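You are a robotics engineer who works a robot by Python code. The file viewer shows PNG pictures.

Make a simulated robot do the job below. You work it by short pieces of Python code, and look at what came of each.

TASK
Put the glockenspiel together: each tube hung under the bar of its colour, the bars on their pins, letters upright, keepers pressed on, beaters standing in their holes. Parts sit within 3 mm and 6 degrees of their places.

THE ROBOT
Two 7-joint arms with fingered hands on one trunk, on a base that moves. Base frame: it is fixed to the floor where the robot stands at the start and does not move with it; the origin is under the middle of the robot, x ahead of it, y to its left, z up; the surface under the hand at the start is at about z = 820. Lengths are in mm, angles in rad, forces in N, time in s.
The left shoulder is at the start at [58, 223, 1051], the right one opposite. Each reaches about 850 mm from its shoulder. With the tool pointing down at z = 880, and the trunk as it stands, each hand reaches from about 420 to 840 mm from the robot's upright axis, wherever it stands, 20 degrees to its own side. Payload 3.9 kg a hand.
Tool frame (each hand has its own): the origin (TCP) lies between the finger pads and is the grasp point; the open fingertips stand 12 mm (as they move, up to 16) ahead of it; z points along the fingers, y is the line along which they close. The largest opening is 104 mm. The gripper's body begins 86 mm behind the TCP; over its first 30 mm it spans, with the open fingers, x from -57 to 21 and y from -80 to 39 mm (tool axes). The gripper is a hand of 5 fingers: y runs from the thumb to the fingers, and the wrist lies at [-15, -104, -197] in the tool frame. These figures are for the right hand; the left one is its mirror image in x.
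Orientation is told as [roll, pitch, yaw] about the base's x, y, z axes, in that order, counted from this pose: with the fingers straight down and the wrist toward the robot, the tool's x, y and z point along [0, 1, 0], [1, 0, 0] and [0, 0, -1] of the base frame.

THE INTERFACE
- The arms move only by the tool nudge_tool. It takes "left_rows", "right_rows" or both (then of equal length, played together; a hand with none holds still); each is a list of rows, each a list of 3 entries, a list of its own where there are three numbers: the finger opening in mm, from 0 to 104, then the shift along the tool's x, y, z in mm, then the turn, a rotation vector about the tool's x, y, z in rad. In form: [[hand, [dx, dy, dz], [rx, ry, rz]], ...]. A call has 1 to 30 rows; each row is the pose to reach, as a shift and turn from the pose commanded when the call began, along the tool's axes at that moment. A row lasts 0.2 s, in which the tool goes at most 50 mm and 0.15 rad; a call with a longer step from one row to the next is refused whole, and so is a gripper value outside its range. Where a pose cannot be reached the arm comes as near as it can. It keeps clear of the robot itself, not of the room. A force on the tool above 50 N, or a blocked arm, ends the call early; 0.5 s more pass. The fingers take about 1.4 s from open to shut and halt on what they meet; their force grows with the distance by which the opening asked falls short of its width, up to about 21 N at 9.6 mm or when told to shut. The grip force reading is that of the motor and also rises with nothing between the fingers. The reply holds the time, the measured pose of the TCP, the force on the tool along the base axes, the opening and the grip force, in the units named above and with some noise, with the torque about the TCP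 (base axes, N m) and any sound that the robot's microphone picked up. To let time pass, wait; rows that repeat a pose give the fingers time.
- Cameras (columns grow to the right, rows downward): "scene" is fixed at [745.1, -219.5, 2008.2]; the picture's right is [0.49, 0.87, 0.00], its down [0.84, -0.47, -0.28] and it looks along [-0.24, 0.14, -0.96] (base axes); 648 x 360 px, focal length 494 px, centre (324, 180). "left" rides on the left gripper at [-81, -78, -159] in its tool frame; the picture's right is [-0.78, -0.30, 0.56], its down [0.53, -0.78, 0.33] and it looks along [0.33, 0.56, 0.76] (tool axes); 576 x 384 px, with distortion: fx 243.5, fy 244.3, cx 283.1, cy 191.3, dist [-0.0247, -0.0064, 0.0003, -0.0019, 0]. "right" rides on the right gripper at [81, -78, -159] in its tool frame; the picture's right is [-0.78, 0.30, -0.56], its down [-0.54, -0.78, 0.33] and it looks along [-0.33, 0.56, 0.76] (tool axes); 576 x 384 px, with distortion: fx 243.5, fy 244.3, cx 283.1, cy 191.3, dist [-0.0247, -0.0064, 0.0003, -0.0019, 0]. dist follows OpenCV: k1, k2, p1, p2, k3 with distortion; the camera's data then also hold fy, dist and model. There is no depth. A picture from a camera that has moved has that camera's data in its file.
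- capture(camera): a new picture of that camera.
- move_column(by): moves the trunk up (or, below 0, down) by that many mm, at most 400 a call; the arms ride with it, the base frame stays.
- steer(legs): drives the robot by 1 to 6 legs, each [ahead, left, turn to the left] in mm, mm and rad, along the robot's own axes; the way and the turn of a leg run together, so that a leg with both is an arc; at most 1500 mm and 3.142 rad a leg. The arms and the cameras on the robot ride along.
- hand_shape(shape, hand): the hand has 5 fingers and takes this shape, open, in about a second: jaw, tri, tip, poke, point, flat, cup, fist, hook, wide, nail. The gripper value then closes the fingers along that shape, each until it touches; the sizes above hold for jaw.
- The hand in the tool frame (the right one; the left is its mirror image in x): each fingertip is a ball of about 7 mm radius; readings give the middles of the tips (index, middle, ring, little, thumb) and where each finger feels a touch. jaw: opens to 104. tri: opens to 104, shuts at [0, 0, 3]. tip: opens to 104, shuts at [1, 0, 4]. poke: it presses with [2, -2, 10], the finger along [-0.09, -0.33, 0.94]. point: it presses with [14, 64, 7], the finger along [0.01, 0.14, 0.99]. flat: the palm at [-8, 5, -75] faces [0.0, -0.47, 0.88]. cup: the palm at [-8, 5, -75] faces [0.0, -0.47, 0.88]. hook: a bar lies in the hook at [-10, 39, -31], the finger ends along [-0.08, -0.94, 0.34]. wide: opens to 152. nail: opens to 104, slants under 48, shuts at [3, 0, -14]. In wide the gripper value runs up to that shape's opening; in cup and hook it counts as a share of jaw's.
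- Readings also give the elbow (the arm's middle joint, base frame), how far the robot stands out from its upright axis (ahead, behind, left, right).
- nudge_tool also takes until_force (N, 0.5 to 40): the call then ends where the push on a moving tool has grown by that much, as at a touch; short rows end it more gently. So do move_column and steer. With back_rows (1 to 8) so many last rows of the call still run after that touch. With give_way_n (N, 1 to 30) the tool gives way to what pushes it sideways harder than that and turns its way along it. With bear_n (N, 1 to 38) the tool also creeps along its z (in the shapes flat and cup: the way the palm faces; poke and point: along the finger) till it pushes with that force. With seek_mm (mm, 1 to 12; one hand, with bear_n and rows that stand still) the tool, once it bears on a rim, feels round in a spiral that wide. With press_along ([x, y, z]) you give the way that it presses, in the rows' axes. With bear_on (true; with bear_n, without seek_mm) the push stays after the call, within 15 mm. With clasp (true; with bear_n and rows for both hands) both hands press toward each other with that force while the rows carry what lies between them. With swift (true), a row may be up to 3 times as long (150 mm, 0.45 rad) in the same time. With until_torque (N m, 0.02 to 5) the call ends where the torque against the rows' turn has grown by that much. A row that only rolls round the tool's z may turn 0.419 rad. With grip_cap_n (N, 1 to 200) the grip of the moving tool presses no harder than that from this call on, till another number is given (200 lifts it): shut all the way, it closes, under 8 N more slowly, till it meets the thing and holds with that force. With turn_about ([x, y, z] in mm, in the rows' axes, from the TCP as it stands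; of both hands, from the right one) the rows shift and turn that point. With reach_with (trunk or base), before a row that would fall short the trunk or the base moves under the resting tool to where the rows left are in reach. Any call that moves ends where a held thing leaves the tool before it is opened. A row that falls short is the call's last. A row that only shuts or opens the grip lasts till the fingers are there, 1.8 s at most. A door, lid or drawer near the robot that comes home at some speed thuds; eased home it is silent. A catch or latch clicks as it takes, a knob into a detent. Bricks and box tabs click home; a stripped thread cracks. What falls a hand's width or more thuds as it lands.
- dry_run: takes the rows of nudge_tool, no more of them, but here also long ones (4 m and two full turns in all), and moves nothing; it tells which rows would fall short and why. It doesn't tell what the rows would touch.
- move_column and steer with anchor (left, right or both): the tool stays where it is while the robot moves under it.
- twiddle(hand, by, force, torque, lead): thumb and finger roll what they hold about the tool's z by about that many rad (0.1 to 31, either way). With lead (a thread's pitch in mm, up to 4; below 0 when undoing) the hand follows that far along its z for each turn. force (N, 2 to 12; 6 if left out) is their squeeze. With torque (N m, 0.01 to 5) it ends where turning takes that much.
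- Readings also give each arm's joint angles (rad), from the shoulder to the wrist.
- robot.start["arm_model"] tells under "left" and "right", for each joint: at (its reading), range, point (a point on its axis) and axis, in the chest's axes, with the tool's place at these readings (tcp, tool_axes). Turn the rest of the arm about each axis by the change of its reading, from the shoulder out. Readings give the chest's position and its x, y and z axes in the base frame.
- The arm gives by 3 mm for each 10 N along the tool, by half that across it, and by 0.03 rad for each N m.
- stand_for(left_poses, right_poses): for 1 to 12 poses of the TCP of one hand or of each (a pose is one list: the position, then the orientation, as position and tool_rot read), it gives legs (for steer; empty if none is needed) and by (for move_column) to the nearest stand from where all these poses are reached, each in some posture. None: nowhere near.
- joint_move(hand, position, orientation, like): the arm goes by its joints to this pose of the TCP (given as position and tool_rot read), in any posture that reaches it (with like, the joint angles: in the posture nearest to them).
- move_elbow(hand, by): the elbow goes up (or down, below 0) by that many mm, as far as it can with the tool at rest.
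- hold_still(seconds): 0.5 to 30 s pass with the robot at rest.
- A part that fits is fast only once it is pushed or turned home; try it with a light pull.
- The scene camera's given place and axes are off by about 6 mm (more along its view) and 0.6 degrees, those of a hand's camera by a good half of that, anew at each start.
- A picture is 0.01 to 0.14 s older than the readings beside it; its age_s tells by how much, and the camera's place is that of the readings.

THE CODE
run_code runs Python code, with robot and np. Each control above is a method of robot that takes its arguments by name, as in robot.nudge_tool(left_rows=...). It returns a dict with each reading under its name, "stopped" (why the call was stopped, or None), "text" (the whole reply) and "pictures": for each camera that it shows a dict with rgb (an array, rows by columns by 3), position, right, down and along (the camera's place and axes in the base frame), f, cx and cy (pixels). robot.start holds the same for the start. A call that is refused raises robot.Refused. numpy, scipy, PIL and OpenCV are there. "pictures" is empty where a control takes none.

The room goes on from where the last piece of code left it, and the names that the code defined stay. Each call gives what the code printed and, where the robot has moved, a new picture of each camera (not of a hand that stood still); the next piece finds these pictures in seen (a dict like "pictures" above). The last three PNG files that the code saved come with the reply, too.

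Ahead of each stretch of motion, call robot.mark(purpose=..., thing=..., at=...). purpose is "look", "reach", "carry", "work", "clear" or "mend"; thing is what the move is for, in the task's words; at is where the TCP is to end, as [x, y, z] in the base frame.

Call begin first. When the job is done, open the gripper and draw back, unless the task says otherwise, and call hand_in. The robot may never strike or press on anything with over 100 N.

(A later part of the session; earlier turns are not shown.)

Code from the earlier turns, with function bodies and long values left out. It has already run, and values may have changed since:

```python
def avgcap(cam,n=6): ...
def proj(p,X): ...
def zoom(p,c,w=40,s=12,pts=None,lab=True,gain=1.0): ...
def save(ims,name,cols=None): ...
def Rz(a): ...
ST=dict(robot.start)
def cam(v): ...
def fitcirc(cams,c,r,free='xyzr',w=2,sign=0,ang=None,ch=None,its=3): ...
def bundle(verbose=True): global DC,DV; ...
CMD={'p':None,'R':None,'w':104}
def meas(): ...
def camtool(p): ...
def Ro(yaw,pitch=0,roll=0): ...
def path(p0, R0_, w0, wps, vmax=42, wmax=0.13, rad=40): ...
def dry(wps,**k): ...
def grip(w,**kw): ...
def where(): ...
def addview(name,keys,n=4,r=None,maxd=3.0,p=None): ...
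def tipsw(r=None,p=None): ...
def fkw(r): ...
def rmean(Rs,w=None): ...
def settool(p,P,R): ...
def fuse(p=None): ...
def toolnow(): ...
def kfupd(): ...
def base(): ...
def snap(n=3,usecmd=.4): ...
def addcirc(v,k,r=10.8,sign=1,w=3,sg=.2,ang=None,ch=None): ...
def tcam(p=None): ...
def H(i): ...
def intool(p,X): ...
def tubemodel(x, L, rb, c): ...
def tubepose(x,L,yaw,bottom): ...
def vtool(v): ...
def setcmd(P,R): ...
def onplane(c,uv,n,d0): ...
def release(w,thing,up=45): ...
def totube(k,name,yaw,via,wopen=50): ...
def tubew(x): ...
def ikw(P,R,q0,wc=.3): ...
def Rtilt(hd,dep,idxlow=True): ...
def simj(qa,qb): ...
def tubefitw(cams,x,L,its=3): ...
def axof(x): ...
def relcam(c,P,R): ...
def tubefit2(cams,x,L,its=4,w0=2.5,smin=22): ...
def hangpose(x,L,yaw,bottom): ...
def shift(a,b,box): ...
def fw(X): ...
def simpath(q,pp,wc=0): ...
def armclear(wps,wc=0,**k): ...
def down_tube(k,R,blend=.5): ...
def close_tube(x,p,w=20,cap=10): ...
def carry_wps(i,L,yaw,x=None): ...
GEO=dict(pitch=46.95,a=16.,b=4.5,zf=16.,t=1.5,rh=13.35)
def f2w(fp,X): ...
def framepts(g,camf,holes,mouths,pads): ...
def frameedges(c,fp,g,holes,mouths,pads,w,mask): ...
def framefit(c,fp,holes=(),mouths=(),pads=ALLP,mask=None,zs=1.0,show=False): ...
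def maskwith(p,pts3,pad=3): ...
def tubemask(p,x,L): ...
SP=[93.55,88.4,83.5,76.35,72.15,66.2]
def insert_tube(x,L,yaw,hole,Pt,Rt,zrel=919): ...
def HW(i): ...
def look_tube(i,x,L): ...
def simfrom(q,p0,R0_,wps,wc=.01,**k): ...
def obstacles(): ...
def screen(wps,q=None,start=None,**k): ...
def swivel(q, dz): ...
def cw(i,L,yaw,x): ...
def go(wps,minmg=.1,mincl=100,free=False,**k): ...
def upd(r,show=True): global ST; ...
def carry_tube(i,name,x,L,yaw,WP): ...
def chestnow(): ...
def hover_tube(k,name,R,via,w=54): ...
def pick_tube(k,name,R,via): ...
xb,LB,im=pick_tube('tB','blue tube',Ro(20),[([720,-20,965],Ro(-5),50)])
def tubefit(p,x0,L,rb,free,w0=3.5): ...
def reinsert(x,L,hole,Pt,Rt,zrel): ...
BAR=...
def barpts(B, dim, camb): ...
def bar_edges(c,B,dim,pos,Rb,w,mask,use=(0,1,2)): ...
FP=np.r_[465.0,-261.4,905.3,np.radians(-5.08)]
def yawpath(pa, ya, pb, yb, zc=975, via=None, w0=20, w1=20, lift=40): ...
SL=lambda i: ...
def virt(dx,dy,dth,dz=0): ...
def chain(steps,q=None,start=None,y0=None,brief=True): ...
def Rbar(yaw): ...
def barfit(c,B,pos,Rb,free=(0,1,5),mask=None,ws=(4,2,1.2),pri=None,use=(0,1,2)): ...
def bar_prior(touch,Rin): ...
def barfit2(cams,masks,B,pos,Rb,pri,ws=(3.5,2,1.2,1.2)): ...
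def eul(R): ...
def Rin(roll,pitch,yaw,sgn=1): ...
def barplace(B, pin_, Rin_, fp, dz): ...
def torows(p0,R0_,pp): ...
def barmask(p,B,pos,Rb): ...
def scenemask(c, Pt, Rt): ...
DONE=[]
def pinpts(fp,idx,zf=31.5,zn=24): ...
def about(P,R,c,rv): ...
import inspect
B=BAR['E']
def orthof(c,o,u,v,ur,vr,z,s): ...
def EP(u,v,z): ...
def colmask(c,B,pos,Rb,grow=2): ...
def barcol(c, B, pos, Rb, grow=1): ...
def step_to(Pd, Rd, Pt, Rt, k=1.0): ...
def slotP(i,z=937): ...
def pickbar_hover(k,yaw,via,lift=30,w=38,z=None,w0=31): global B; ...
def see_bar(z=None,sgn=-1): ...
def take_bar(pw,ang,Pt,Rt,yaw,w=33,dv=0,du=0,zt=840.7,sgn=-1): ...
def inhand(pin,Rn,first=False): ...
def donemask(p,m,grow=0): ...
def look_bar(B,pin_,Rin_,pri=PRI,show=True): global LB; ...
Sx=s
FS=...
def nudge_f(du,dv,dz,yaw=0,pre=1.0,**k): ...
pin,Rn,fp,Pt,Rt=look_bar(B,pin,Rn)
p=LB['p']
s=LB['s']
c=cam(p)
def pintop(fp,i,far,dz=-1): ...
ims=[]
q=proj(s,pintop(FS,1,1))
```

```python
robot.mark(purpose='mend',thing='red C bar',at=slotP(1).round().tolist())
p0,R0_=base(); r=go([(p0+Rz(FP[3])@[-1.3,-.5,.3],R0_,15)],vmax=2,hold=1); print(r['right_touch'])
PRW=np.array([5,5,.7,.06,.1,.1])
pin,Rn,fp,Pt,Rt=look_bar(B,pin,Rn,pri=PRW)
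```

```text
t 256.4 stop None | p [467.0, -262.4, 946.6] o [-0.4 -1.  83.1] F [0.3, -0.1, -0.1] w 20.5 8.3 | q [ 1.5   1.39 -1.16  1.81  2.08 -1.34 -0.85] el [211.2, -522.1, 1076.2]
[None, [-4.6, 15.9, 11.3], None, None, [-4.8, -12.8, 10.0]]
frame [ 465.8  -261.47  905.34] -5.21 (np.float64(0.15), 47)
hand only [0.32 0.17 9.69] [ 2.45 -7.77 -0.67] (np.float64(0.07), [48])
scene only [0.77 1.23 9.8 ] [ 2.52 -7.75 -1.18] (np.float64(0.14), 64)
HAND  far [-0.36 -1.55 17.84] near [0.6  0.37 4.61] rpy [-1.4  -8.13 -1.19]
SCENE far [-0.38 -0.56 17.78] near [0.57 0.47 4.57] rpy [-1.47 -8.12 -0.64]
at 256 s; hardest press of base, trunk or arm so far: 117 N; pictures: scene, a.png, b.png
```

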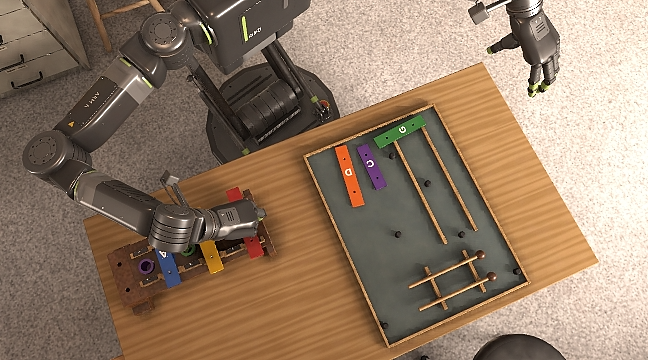

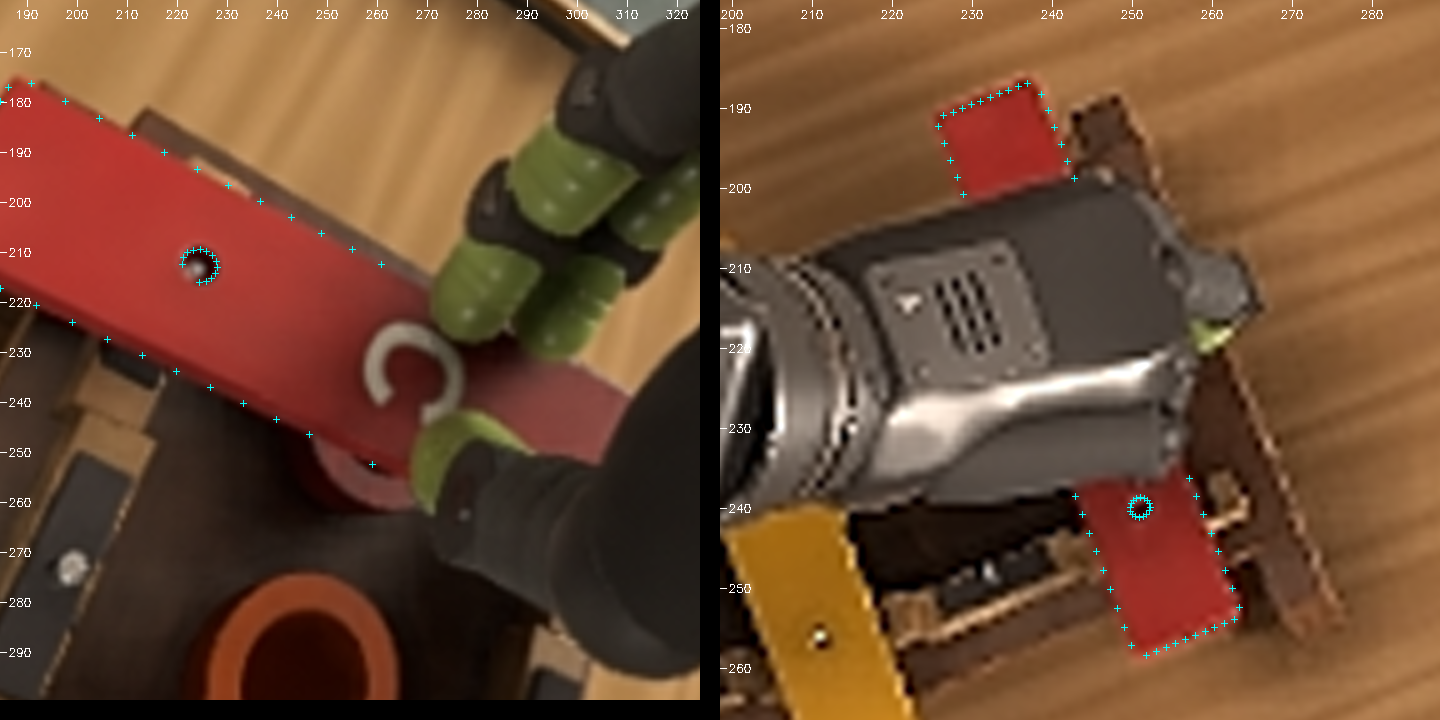

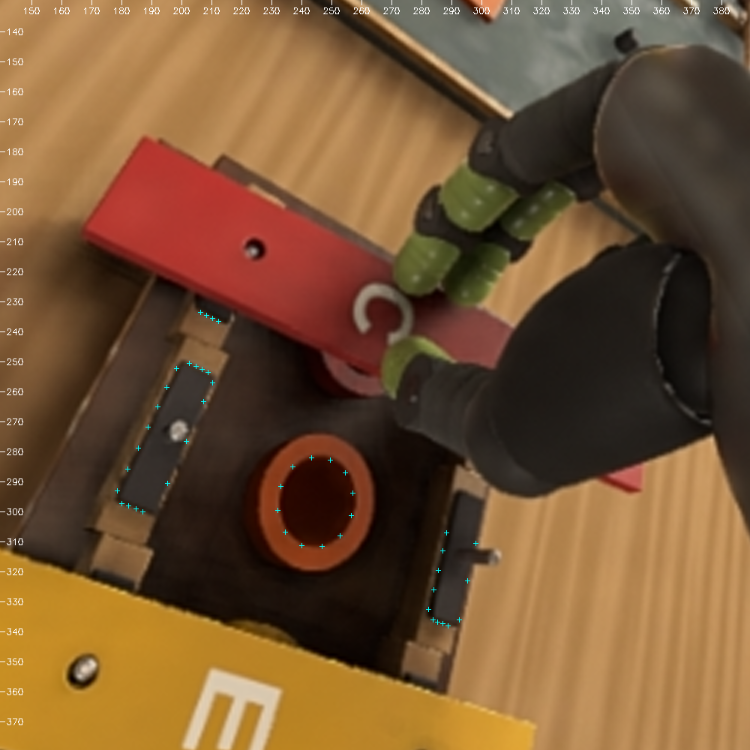

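```python
r=nudge_f(-.2,.5,-5,yaw=.45,pre=.5,until_force=1.5); print(r['right_touch'])
pin,Rn,fp,Pt,Rt=look_bar(B,pin,Rn,pri=PRW)
```

```text
t 257.5 stop stopped in row 3 (right hand): the force on the tool changed by as much as was asked; the commanded pose now lies on the row's line, as far along as the tool got | p [466.5, -261.9, 946.2] o [-0.2 -1.  83.1] F [-0.7, 0.1, -0.6] w 20.5 8.4 | q [ 1.5   1.39 -1.16  1.81  2.08 -1.33 -0.85] el [211.2, -522.1, 1076.2]
[None, [-4.9, 16.1, 11.6], None, None, [-4.8, -14.6, 10.3]]
frame [ 465.37 -262.32  907.68] -5.14 (np.float64(0.1), 47)
hand only [0.19 0.24 9.71] [ 2.88 -8.53 -1.28] (np.float64(0.07), [52])
scene only [0.68 2.12 9.87] [ 2.96 -8.51 -1.78] (np.float64(0.1), 64)
HAND  far [-0.44 -0.46 15.2 ] near [0.68 0.62 0.81] rpy [-1.86 -8.85 -0.67]
SCENE far [-0.83  0.5  17.44] near [0.28 0.61 3.07] rpy [-1.94 -8.83 -0.07]
at 258 s; hardest press of base, trunk or arm so far: 117 N; pictures: scene, a.png, b.png
```

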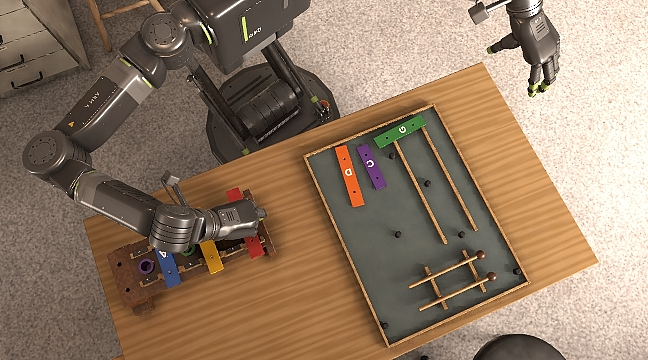

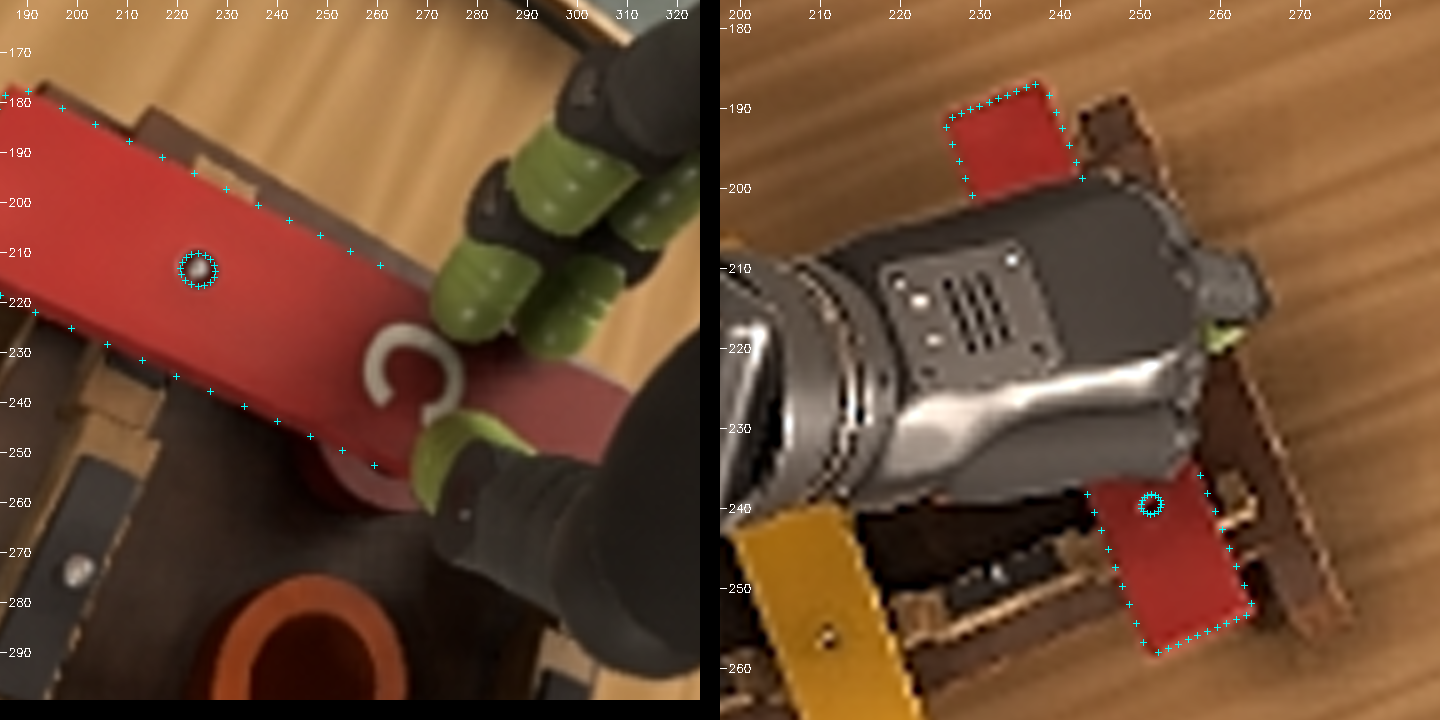

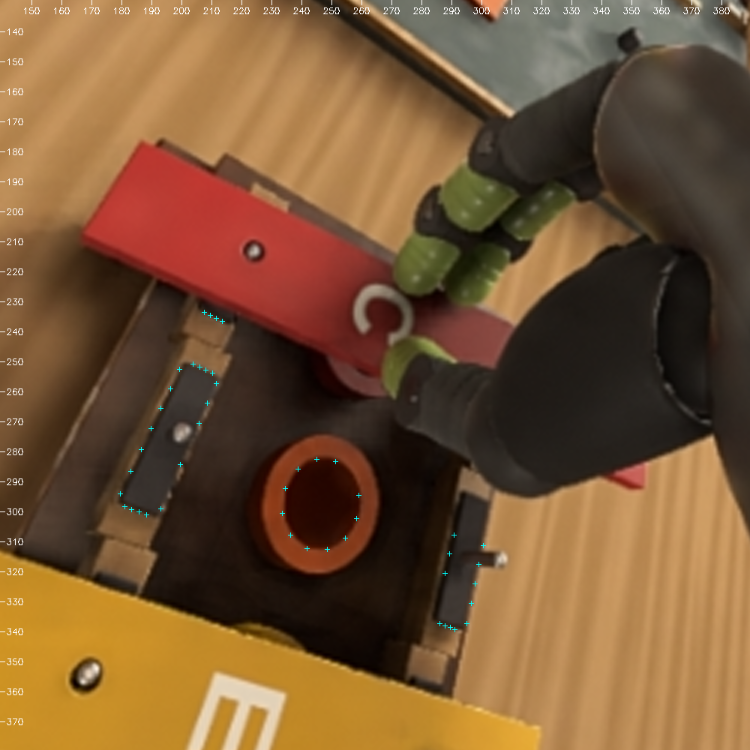

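```python
r=nudge_f(0,0,-5,pre=5,until_force=3); print(r['right_touch'])
pin,Rn,fp,Pt,Rt=look_bar(B,pin,Rn,pri=PRW)
```

```text
t 258.5 stop None | p [466.3, -262.1, 941.6] o [-0.3 -1.  83.1] F [1.4, -0.2, -0.5] w 20.5 8.1 | q [ 1.49  1.4  -1.17  1.82  2.07 -1.32 -0.85] el [213.1, -524.4, 1076.7]
[None, [-4.8, 15.4, 11.4], None, None, [-4.6, -14.3, 9.6]]
frame [ 465.47 -261.8   905.88] -5.14 (np.float64(0.11), 45)
hand only [0.07 0.25 9.51] [ 3.5  -4.84 -1.33] (np.float64(0.09), [51])
scene only [0.91 1.49 9.65] [ 3.5  -4.84 -1.38] (np.float64(0.07), 62)
HAND  far [-0.06 -0.22  9.86] near [0.32 0.63 1.44] rpy [-2.47 -5.16 -0.52]
SCENE far [-0.77  0.27 10.31] near [-0.39  0.88  1.9 ] rpy [-2.48 -5.16 -0.37]
at 259 s; hardest press of base, trunk or arm so far: 117 N; pictures: scene, right, a.png, b.png
```

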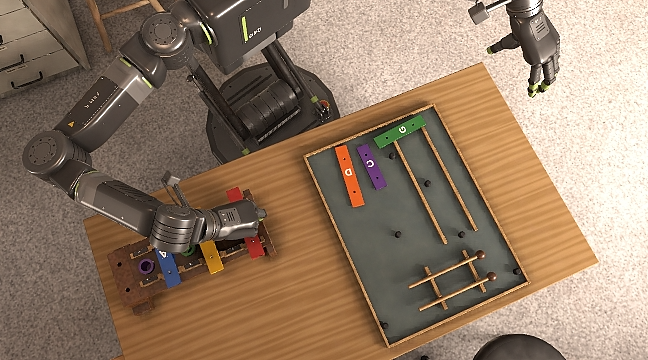

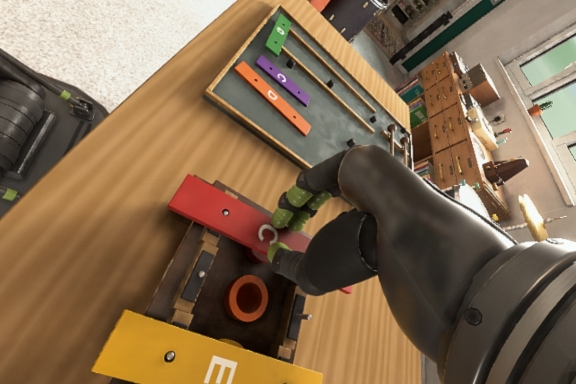

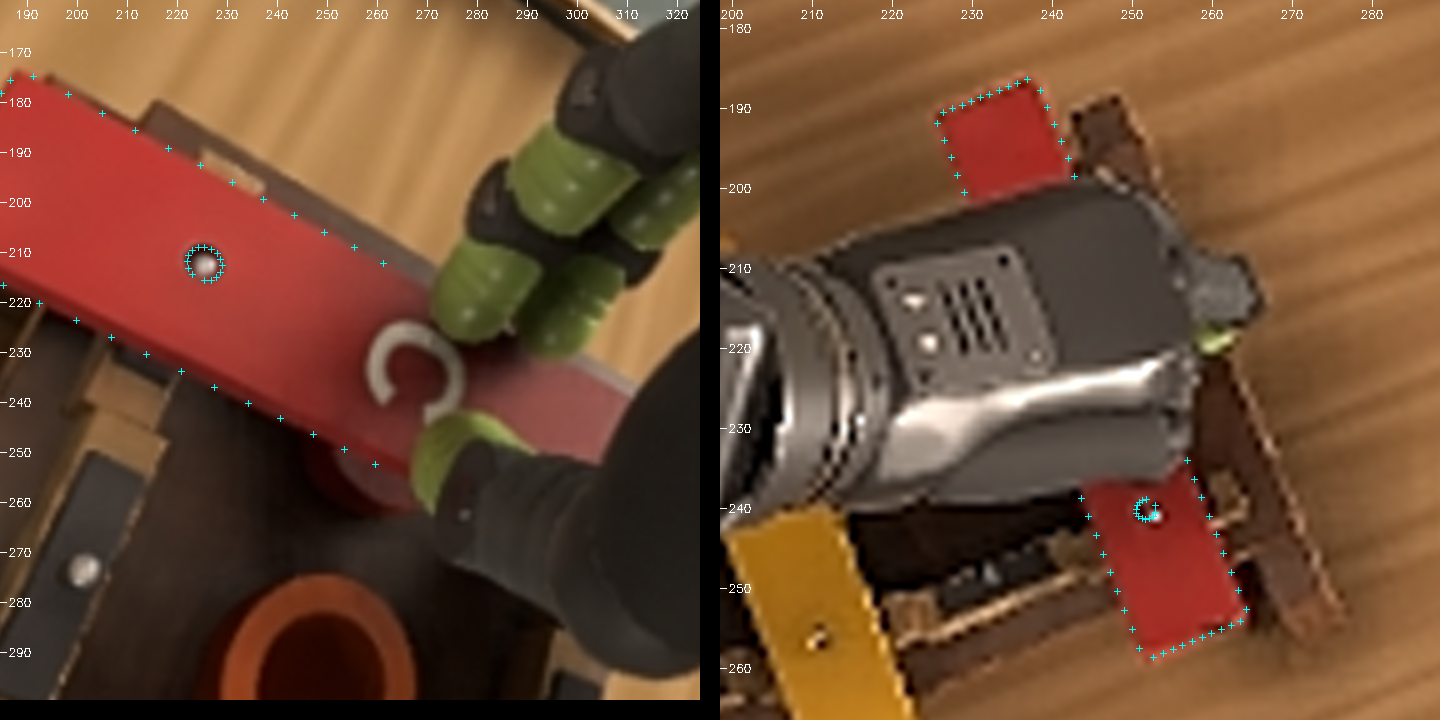

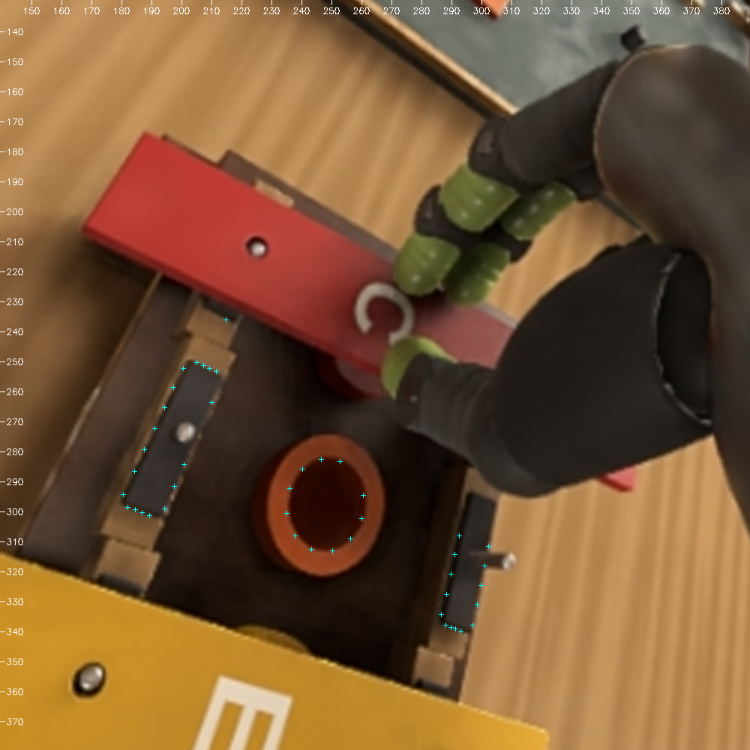

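```python
robot.mark(purpose='carry',thing='red C bar',at=slotP(1).round().tolist())
r=nudge_f(0,0,-4.6,pre=4.6,until_force=3)
p0,R0_=release(31,'red C bar',up=30); DONE.append('C')
wp=pickbar_hover('D',76.6,[470,-130,968],lift=32,w=33); print(screen(wp))
robot.mark(purpose='reach',thing='orange D bar',at=[461,15,841])
r=go(wp,rad=18,hold=1)
pw,ang,Pt,Rt=see_bar()
s=cam(avgcap('scene',6)); save([zoom(s,proj(s,slotP(2))[0],50,9)],'b.png')
```

```text
t 259.6 stop stopped in row 3 (right hand): the held thing left the tool; the commanded pose is now the measured one | p [467.1, -261.6, 940.2] o [-0.2 -1.  83.1] F [0.0, 0.3, 0.7] w 14.8 8.4 | q [ 1.48  1.4  -1.17  1.82  2.07 -1.32 -0.86] el [208.1, -523.3, 1079.7]
t 260.5 stop None | p [467.2, -261.6, 940.2] o [-0.2 -1.  83.1] F [-0.3, 0.1, -0.4] w 31.9 0.1 | q [ 1.48  1.4  -1.17  1.82  2.07 -1.32 -0.86] el [211.7, -521.6, 1077.1]
{'elbow': 117, 'link': 114, 'mg': np.float64(0.59), 'j': 4, 'err': np.float64(0.0), 'q': array([ 1.47,  0.75, -1.37,  1.91,  1.44, -1.  , -0.01]), 'el': array([ 358., -383., 1032.])}
t 263.6 stop None | p [458.7, 17.6, 865.9] o [-0.1 -1.5 76.7] F [-0.4, 0.7, 0.6] w 34.1 0.1 | q [ 1.47  0.75 -1.36  1.92  1.43 -1.    0.  ] el [356.7, -381.4, 1029.2]
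bar [461.77  14.39 834.85] -13.42 (np.float64(0.1), 48) tool [459.18  16.12 865.2 ] in tool [-2.86 -1.89 30.31]
at 264 s; hardest press of base, trunk or arm so far: 117 N; pictures: scene, right, a.png, b.png
```

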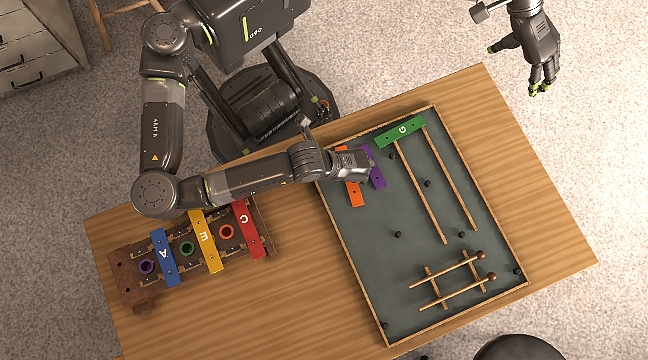

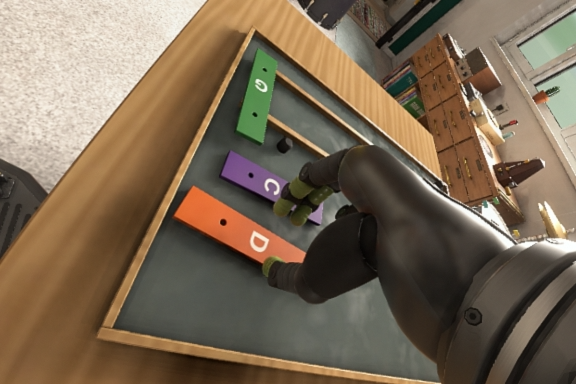

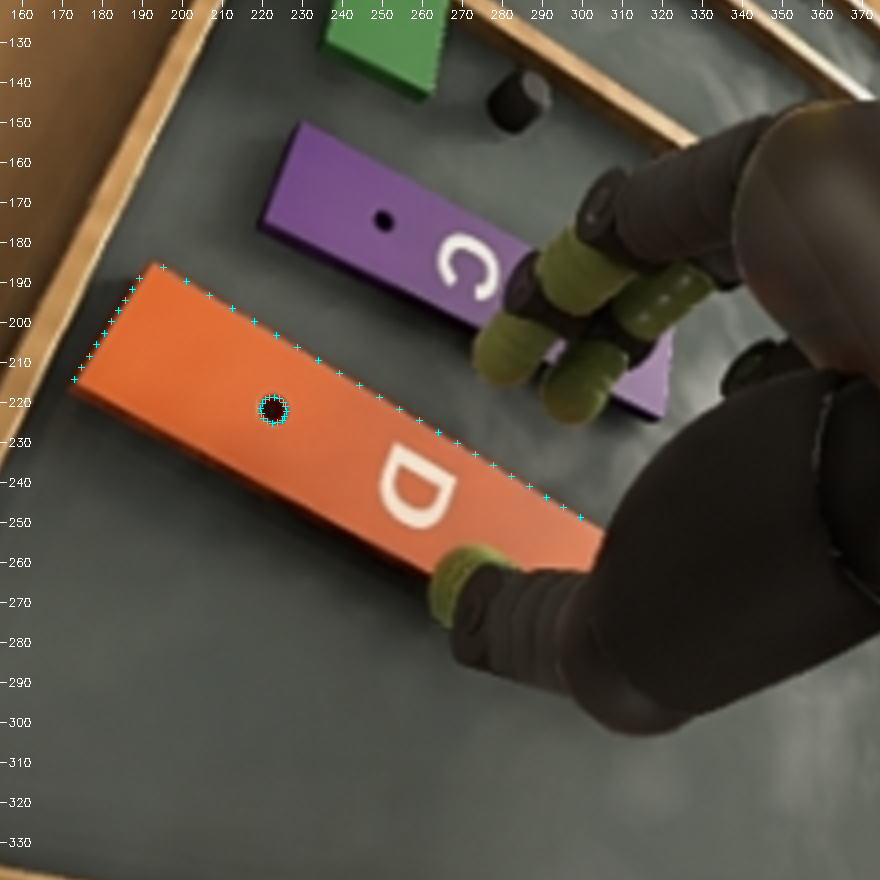

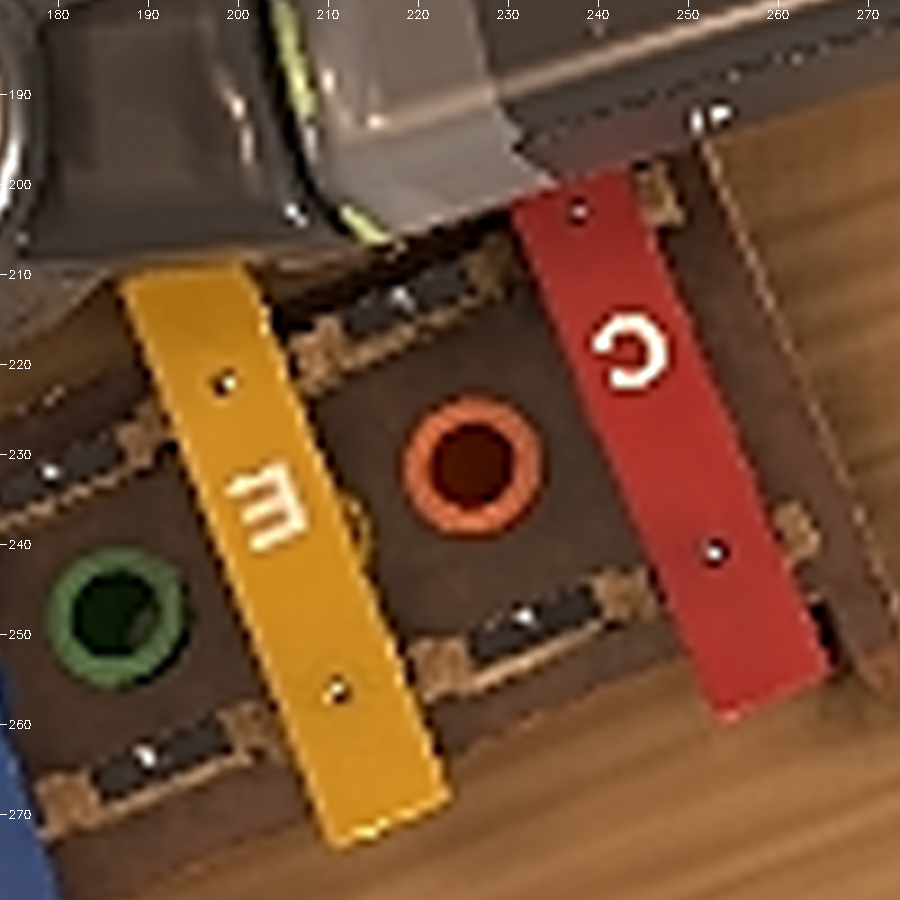

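```python
def down_bar(pw,ang,Pt,Rt,yaw,w=33,dv=0,du=0,zt=840.7,dry_=False):
    a=np.radians(ang); u_=np.array([np.cos(a),np.sin(a),0]); v_=np.array([-np.sin(a),np.cos(a),0])
    Pd=pw+dv*v_+du*u_; Pd[2]=zt; Pc,Rc=step_to(Pd,Rbar(yaw),Pt,Rt); wp=[(Pc+[0,0,11],Rc,w),(Pc+[0,0,-3],Rc,w)]
    print(screen(wp))
    if dry_: return
    r=go(wp,vmax=4.5,rad=2,until_force=2.5); return r
def close_bar():
    r=grip(15,grip_cap_n=8,bear_n=3)
    for i in range(2):
        t=r['right_touch']; f=np.array(r['right_fingertips'])
        if f[4,1]>-16.6 and f[0,1]<15.6 and r['right_grip_force']>7 and all(t[j] is not None for j in (0,1,4)): break
        r=upd(robot.nudge_tool(right_rows=[[15,[0,0,0],[0,0,0]]]*4,bear_n=2)); CMD['p']=None; print(r['right_fingertips'])
    print('touch',r['right_touch']); return r
down_bar(pw,ang,Pt,Rt,ang+90,dry_=True)
```

```text
{'elbow': 107, 'link': 96, 'mg': np.float64(0.62), 'j': 4, 'err': np.float64(0.0), 'q': array([ 1.42,  0.75, -1.38,  1.89,  1.4 , -0.96, -0.03]), 'el': array([ 355., -383., 1018.])}
at 264 s; hardest press of base, trunk or arm so far: 117 N; pictures: none, as the robot has not moved
```

```python
r=down_bar(pw,ang,Pt,Rt,ang+90)
r=close_bar()
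```

```text
{'elbow': 107, 'link': 96, 'mg': np.float64(0.62), 'j': 4, 'err': np.float64(0.0), 'q': array([ 1.42,  0.75, -1.38,  1.89,  1.4 , -0.96, -0.03]), 'el': array([ 355., -383., 1018.])}
t 265.8 stop stopped in row 8 (right hand): the force on the tool changed by as much as was asked; the commanded pose now lies on the row's line, as far along as the tool got | p [464.0, 13.1, 840.0] o [ 0.  -1.5 76.8] F [-0.1, 0.3, 0.5] w 34.1 0.1 | q [ 1.42  0.76 -1.37  1.9   1.4  -0.97 -0.03] el [355.0, -386.1, 1018.0]
t 267.2 stop None | p [464.0, 12.1, 841.8] o [-0.1 -1.5 76.8] F [-0.2, -0.2, 4.9] w 24.6 5.2 | q [ 1.42  0.76 -1.37  1.9   1.4  -0.97 -0.04] el [355.0, -386.1, 1018.0]
   tips [[9.3, 17.9, 3.6], [-9.4, 17.5, 2.8], [-25.2, -6.3, -61.4], [-36.2, -7.1, -66.0], [-0.1, -18.0, 1.9]]
t 268.3 stop None | p [463.4, 13.2, 843.9] o [-0.1 -1.5 76.6] F [-0.5, -0.1, 1.2] w 22.1 8.3 | q [ 1.42  0.76 -1.37  1.91  1.4  -0.97 -0.03] el [355.0, -382.9, 1019.6]
[[7.3, 14.8, 2.6], [-9.4, 17.5, 2.8], [-25.5, -3.3, -65.2], [-37.6, -5.7, -69.6], [-0.6, -13.7, 1.9]]
touch [[10.8, 14.9, 10.7], [-4.3, 14.9, 9.9], None, None, [-3.8, -15.2, 10.3]]
at 268 s; hardest press of base, trunk or arm so far: 117 N; pictures: scene, right
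```

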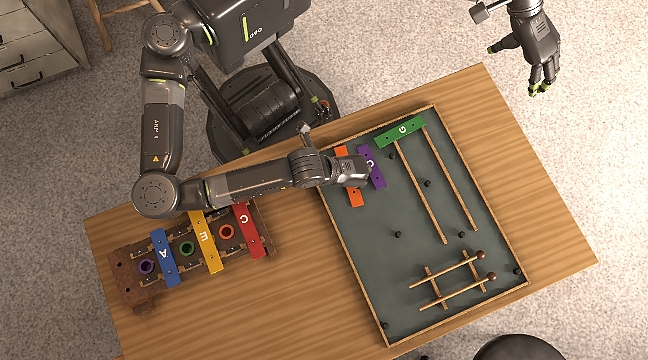

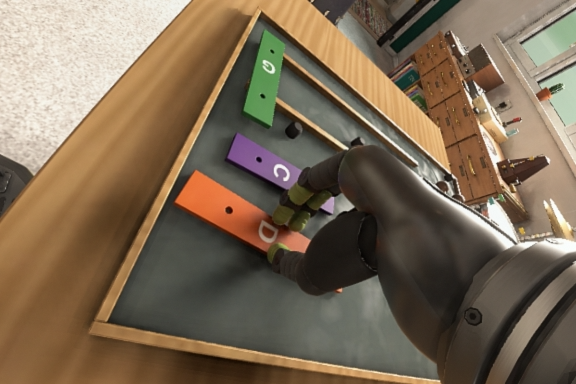

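```python
def lift_bar(sgn=-1):
    p0,R0_=base(); robot.mark(purpose='carry',thing=B['name'],at=slotP(B['slot']).round().tolist())
    r=go([(p0+[0,0,5],R0_,15)],vmax=2)
    r=go([(p0+[0,0,24],R0_,15)],vmax=7); print(r['right_fingertips'],r['right_touch'])
    return inhand(np.array([0,-.3,9.5]),Rin(0,0,-1.5,sgn),first=True)
pin,Rn=lift_bar()
Ph,Rh=barplace(B,pin,Rn,FS,21); p0,R0_=base()
wp=[(p0+[0,-10,50],R0_,15),(np.array([462,-130,972.]),Rh,15),(Ph+[0,6,14],Rh,15),(Ph,Rh,15)]; print(Ph,screen(wp,vmax=30))
```

```text
t 269.6 stop None | p [464.4, 13.2, 847.5] o [-0.1 -1.5 76.7] F [0.3, -0.2, -0.3] w 22.1 7.8 | q [ 1.43  0.76 -1.36  1.91  1.41 -0.98 -0.03] el [355.8, -384.1, 1024.8]
t 271.0 stop None | p [463.8, 12.7, 867.4] o [-0.1 -1.5 76.6] F [0.6, -0.1, -0.9] w 22.1 7.7 | q [ 1.46  0.76 -1.34  1.92  1.44 -1.02 -0.02] el [353.8, -384.4, 1031.3]
[[7.3, 14.8, 2.6], [-9.4, 17.5, 2.8], [-25.5, -3.3, -65.2], [-37.6, -5.7, -69.6], [-0.6, -13.7, 1.9]] [[11.7, 14.8, 11.1], [-5.1, 14.7, 10.3], None, None, [-4.1, -15.2, 10.3]]
hand [2.08 0.76 9.51] [ 1.13  0.13 -1.38] (np.float64(0.06), [49])
scene [2.65 0.44 9.51] [ 1.13  0.12 -1.16] (np.float64(0.1), 57)
[ 463.12502662 -308.60118163  956.42365167] {'elbow': 122, 'link': 121, 'mg': np.float64(0.57), 'j': 6, 'err': np.float64(0.0), 'q': array([ 1.47,  1.46, -1.11,  1.72,  2.13, -1.43, -0.97]), 'el': array([ 193., -530., 1081.])}
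at 271 s; hardest press of base, trunk or arm so far: 117 N; pictures: scene, right, a.png
```

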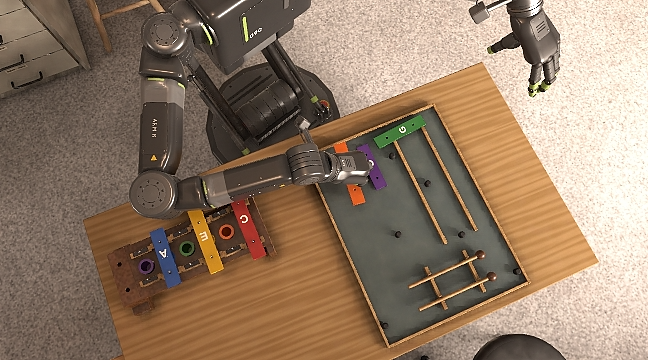

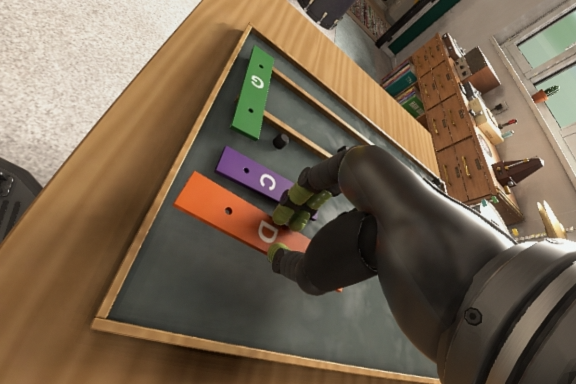

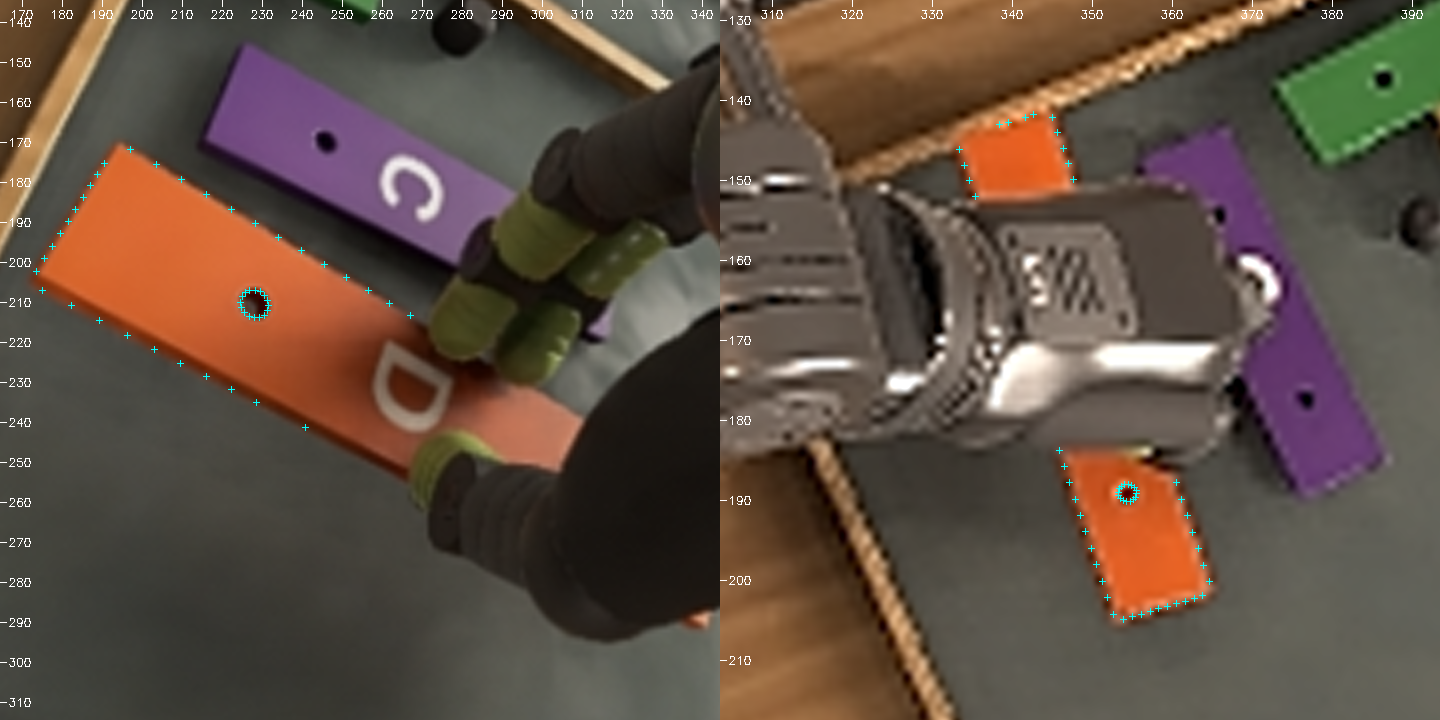

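```python
src=inspect.getsource(look_bar).replace('zs=.7','zs=.25'); exec(src)
FP=np.array([465.4,-261.2,905.4,np.radians(-5.17)])
r=go(wp,vmax=30,rad=25,hold=1); print(r['right_touch'])
pin,Rn,fp,Pt,Rt=look_bar(B,pin,Rn)
```

```text
t 274.9 stop None | p [463.5, -307.2, 958.1] o [-0.2 -1.  83.3] F [0.0, 0.8, -1.0] w 22.1 8.4 | q [ 1.42  1.45 -1.04  1.74  2.12 -1.44 -0.95] el [191.2, -528.7, 1079.2]
[[12.5, 15.2, 11.0], [-5.2, 16.3, 11.2], None, None, [-5.0, -13.0, 9.8]]
frame [ 465.28 -261.54  905.39] -5.06 (np.float64(0.2), 41)
hand only [2.06 0.51 9.51] [ 1.27 -0.47 -2.21] (np.float64(0.08), [53])
scene only [3.01 0.4  9.51] [ 1.27 -0.48 -1.82] (np.float64(0.08), 69)
HAND  far [-0.2   1.37 22.46] near [-0.19  0.53 21.41] rpy [-0.24 -0.68  0.54]
SCENE far [-1.13  0.47 22.54] near [-1.12 -0.04 21.49] rpy [-0.24 -0.69  0.33]
at 275 s; hardest press of base, trunk or arm so far: 117 N; pictures: scene, right, a.png, b.png
```

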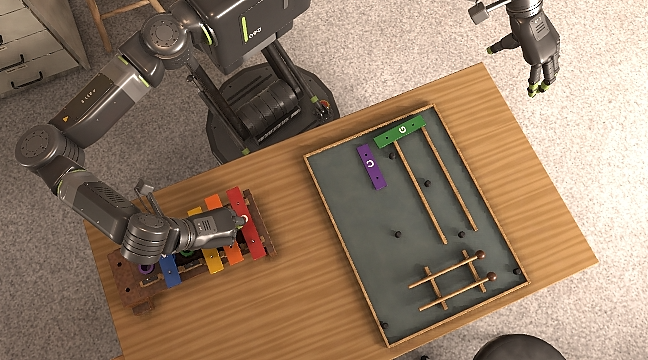

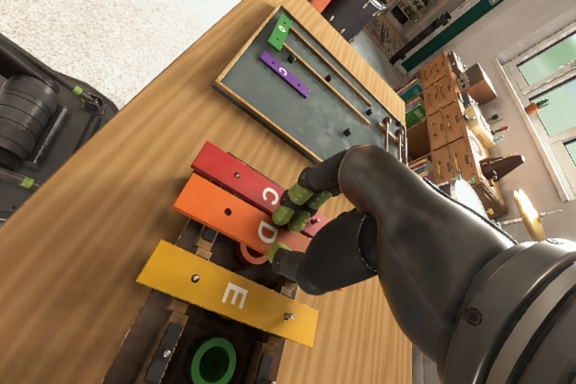

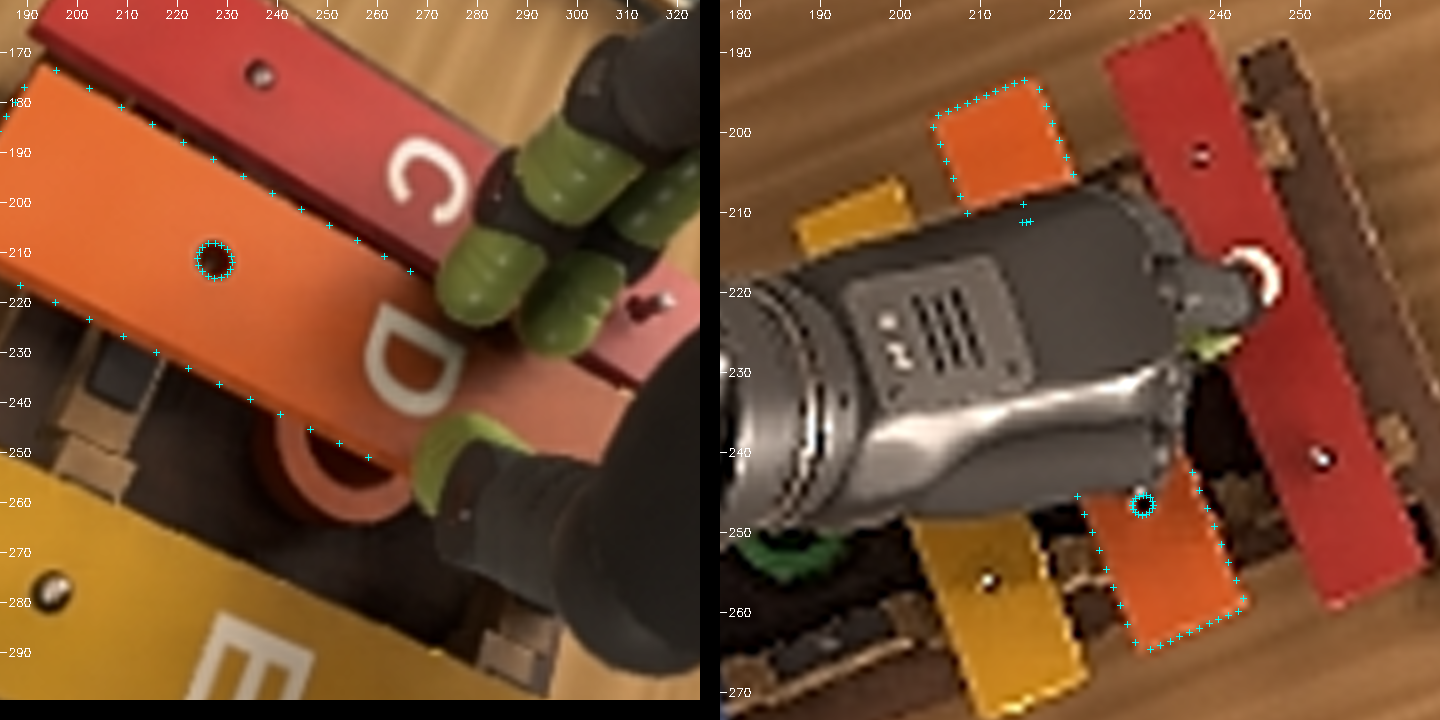

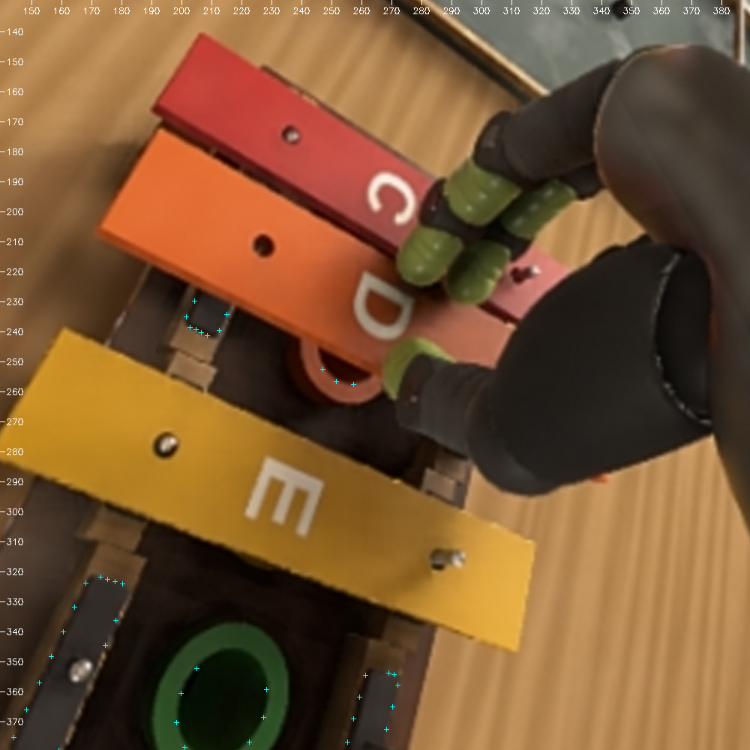

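```python
def pinview(fp,lst,name='b.png'):
    p=LB['p']; c=cam(p); ims=[]
    for i,far in lst:
        q=proj(c,np.array([pintop(fp,i,far,-2),pintop(fp,i,far,-(31.5 if far else 24)+GEO['zf']+(5 if i in [BAR[k]['slot'] for k in DONE] else 0))])); ims.append(zoom(p,q[0],8,18,pts=q,lab=False,gain=1.3))
    save(ims,name)
r=nudge_f(.2,-.6,-4,yaw=-.35,pre=1.5,hold=1)
pin,Rn,fp,Pt,Rt=look_bar(B,pin,Rn,show=False)
pinview(fp,((1,0),(1,1),(3,0),(3,1),(4,0)))
```

```text
t 276.0 stop None | p [463.4, -308.7, 953.7] o [ 0.1 -1.1 82.7] F [-0.2, 0.2, -0.6] w 22.1 7.8 | q [ 1.41  1.46 -1.04  1.74  2.12 -1.42 -0.95] el [191.2, -531.1, 1080.0]
frame [ 466.13 -261.74  905.39] -5.21 (np.float64(0.13), 39)
hand only [2.07 0.56 9.46] [ 0.97 -0.62 -2.21] (np.float64(0.08), [53])
scene only [3.6  1.07 9.48] [ 0.97 -0.62 -1.88] (np.float64(0.09), 66)
HAND  far [-1.21  0.59 18.65] near [-1.2   0.3  17.65] rpy [ 0.15 -0.65  0.19]
SCENE far [-1.94  0.15 18.73] near [-1.94  0.32 17.73] rpy [ 0.15 -0.65 -0.11]
at 276 s; hardest press of base, trunk or arm so far: 117 N; pictures: scene, right, b.png
```

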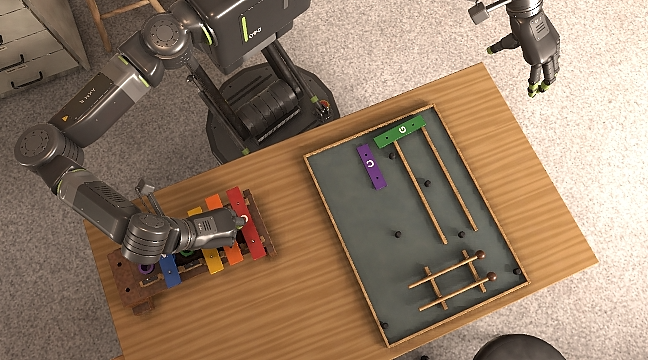

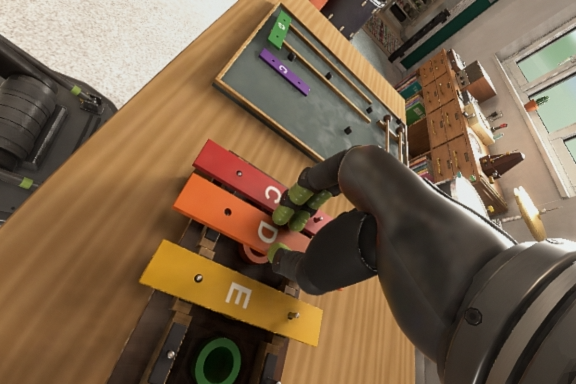

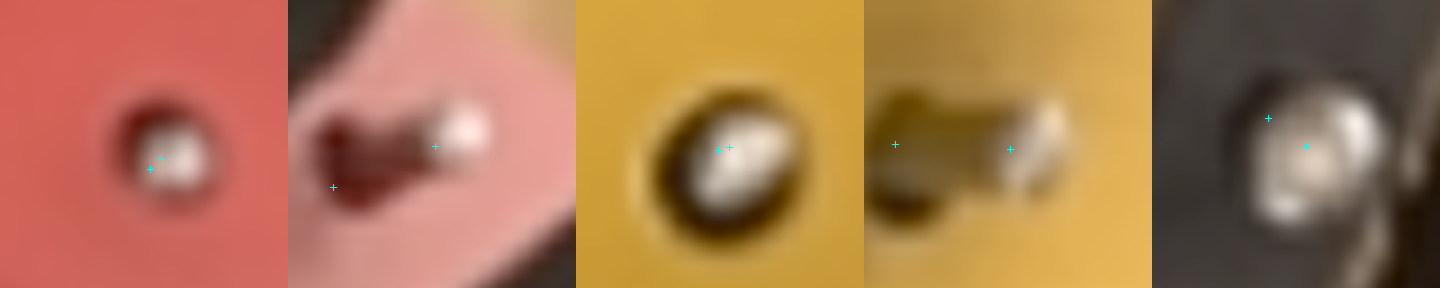

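```python
r=nudge_f(1.5,-.3,-.8,pre=.8,hold=1)
pin,Rn,fp,Pt,Rt=look_bar(B,pin,Rn,show=False)
pinview(fp,((1,0),(1,1),(3,0),(3,1),(4,0)))
```

```text
t 276.7 stop None | p [464.3, -309.5, 953.1] o [ 0.1 -1.1 82.7] F [-1.2, -1.3, -0.6] w 22.1 8.1 | q [ 1.4   1.46 -1.04  1.73  2.12 -1.42 -0.96] el [191.0, -531.6, 1078.4]
frame [ 465.46 -261.39  905.42] -5.08 (np.float64(0.13), 36)
hand only [2.08 0.58 9.41] [ 0.77 -0.66 -2.27] (np.float64(0.06), [53])
scene only [2.8  1.19 9.42] [ 0.76 -0.67 -1.85] (np.float64(0.09), 71)
HAND  far [ 0.76 -0.98 18.14] near [ 0.77 -1.14 17.01] rpy [ 0.32 -0.73  0.11]
SCENE far [ 0.25 -1.03 18.25] near [ 0.26 -0.8  17.12] rpy [ 0.32 -0.73 -0.15]
at 277 s; hardest press of base, trunk or arm so far: 117 N; pictures: scene, b.png
```

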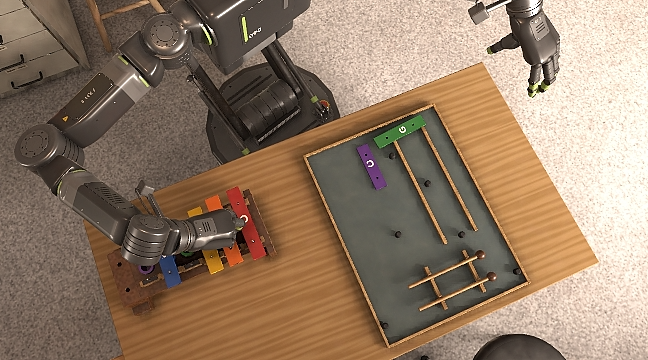

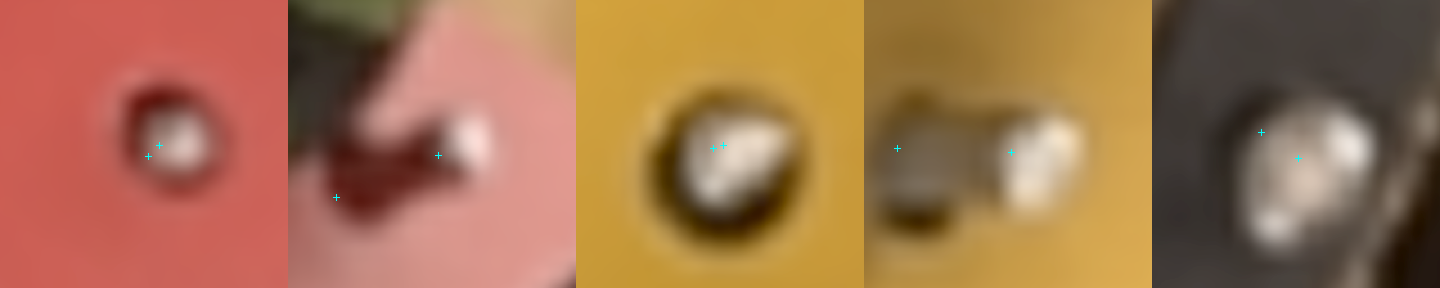

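```python
r=nudge_f(-.1,.8,-3.8,pre=.6)
pin,Rn,fp,Pt,Rt=look_bar(B,pin,Rn,show=False); print(r['right_touch'])
```

```text
t 277.7 stop None | p [464.6, -308.5, 949.0] o [ 0.1 -1.1 82.7] F [0.0, -0.3, -0.8] w 21.8 7.9 | q [ 1.4   1.46 -1.05  1.74  2.12 -1.41 -0.96] el [192.0, -531.7, 1080.2]
frame [ 465.98 -261.3   905.4 ] -5.12 (np.float64(0.12), 33)
hand only [2.29 0.79 9.79] [ 1.97 -6.82 -1.72] (np.float64(0.1), [53])
scene only [3.39 1.53 9.95] [ 1.99 -6.82 -1.88] (np.float64(0.08), 63)
HAND  far [-0.92  0.39 18.32] near [-0.29  1.16  7.75] rpy [-0.86 -6.87 -0.5 ]
SCENE far [-1.34  1.05 18.28] near [-0.7   1.38  7.7 ] rpy [-0.88 -6.87 -0.22]
[None, [-5.5, 16.3, 9.8], None, None, [-5.4, -14.3, 10.2]]
at 278 s; hardest press of base, trunk or arm so far: 117 N; pictures: scene, right
```

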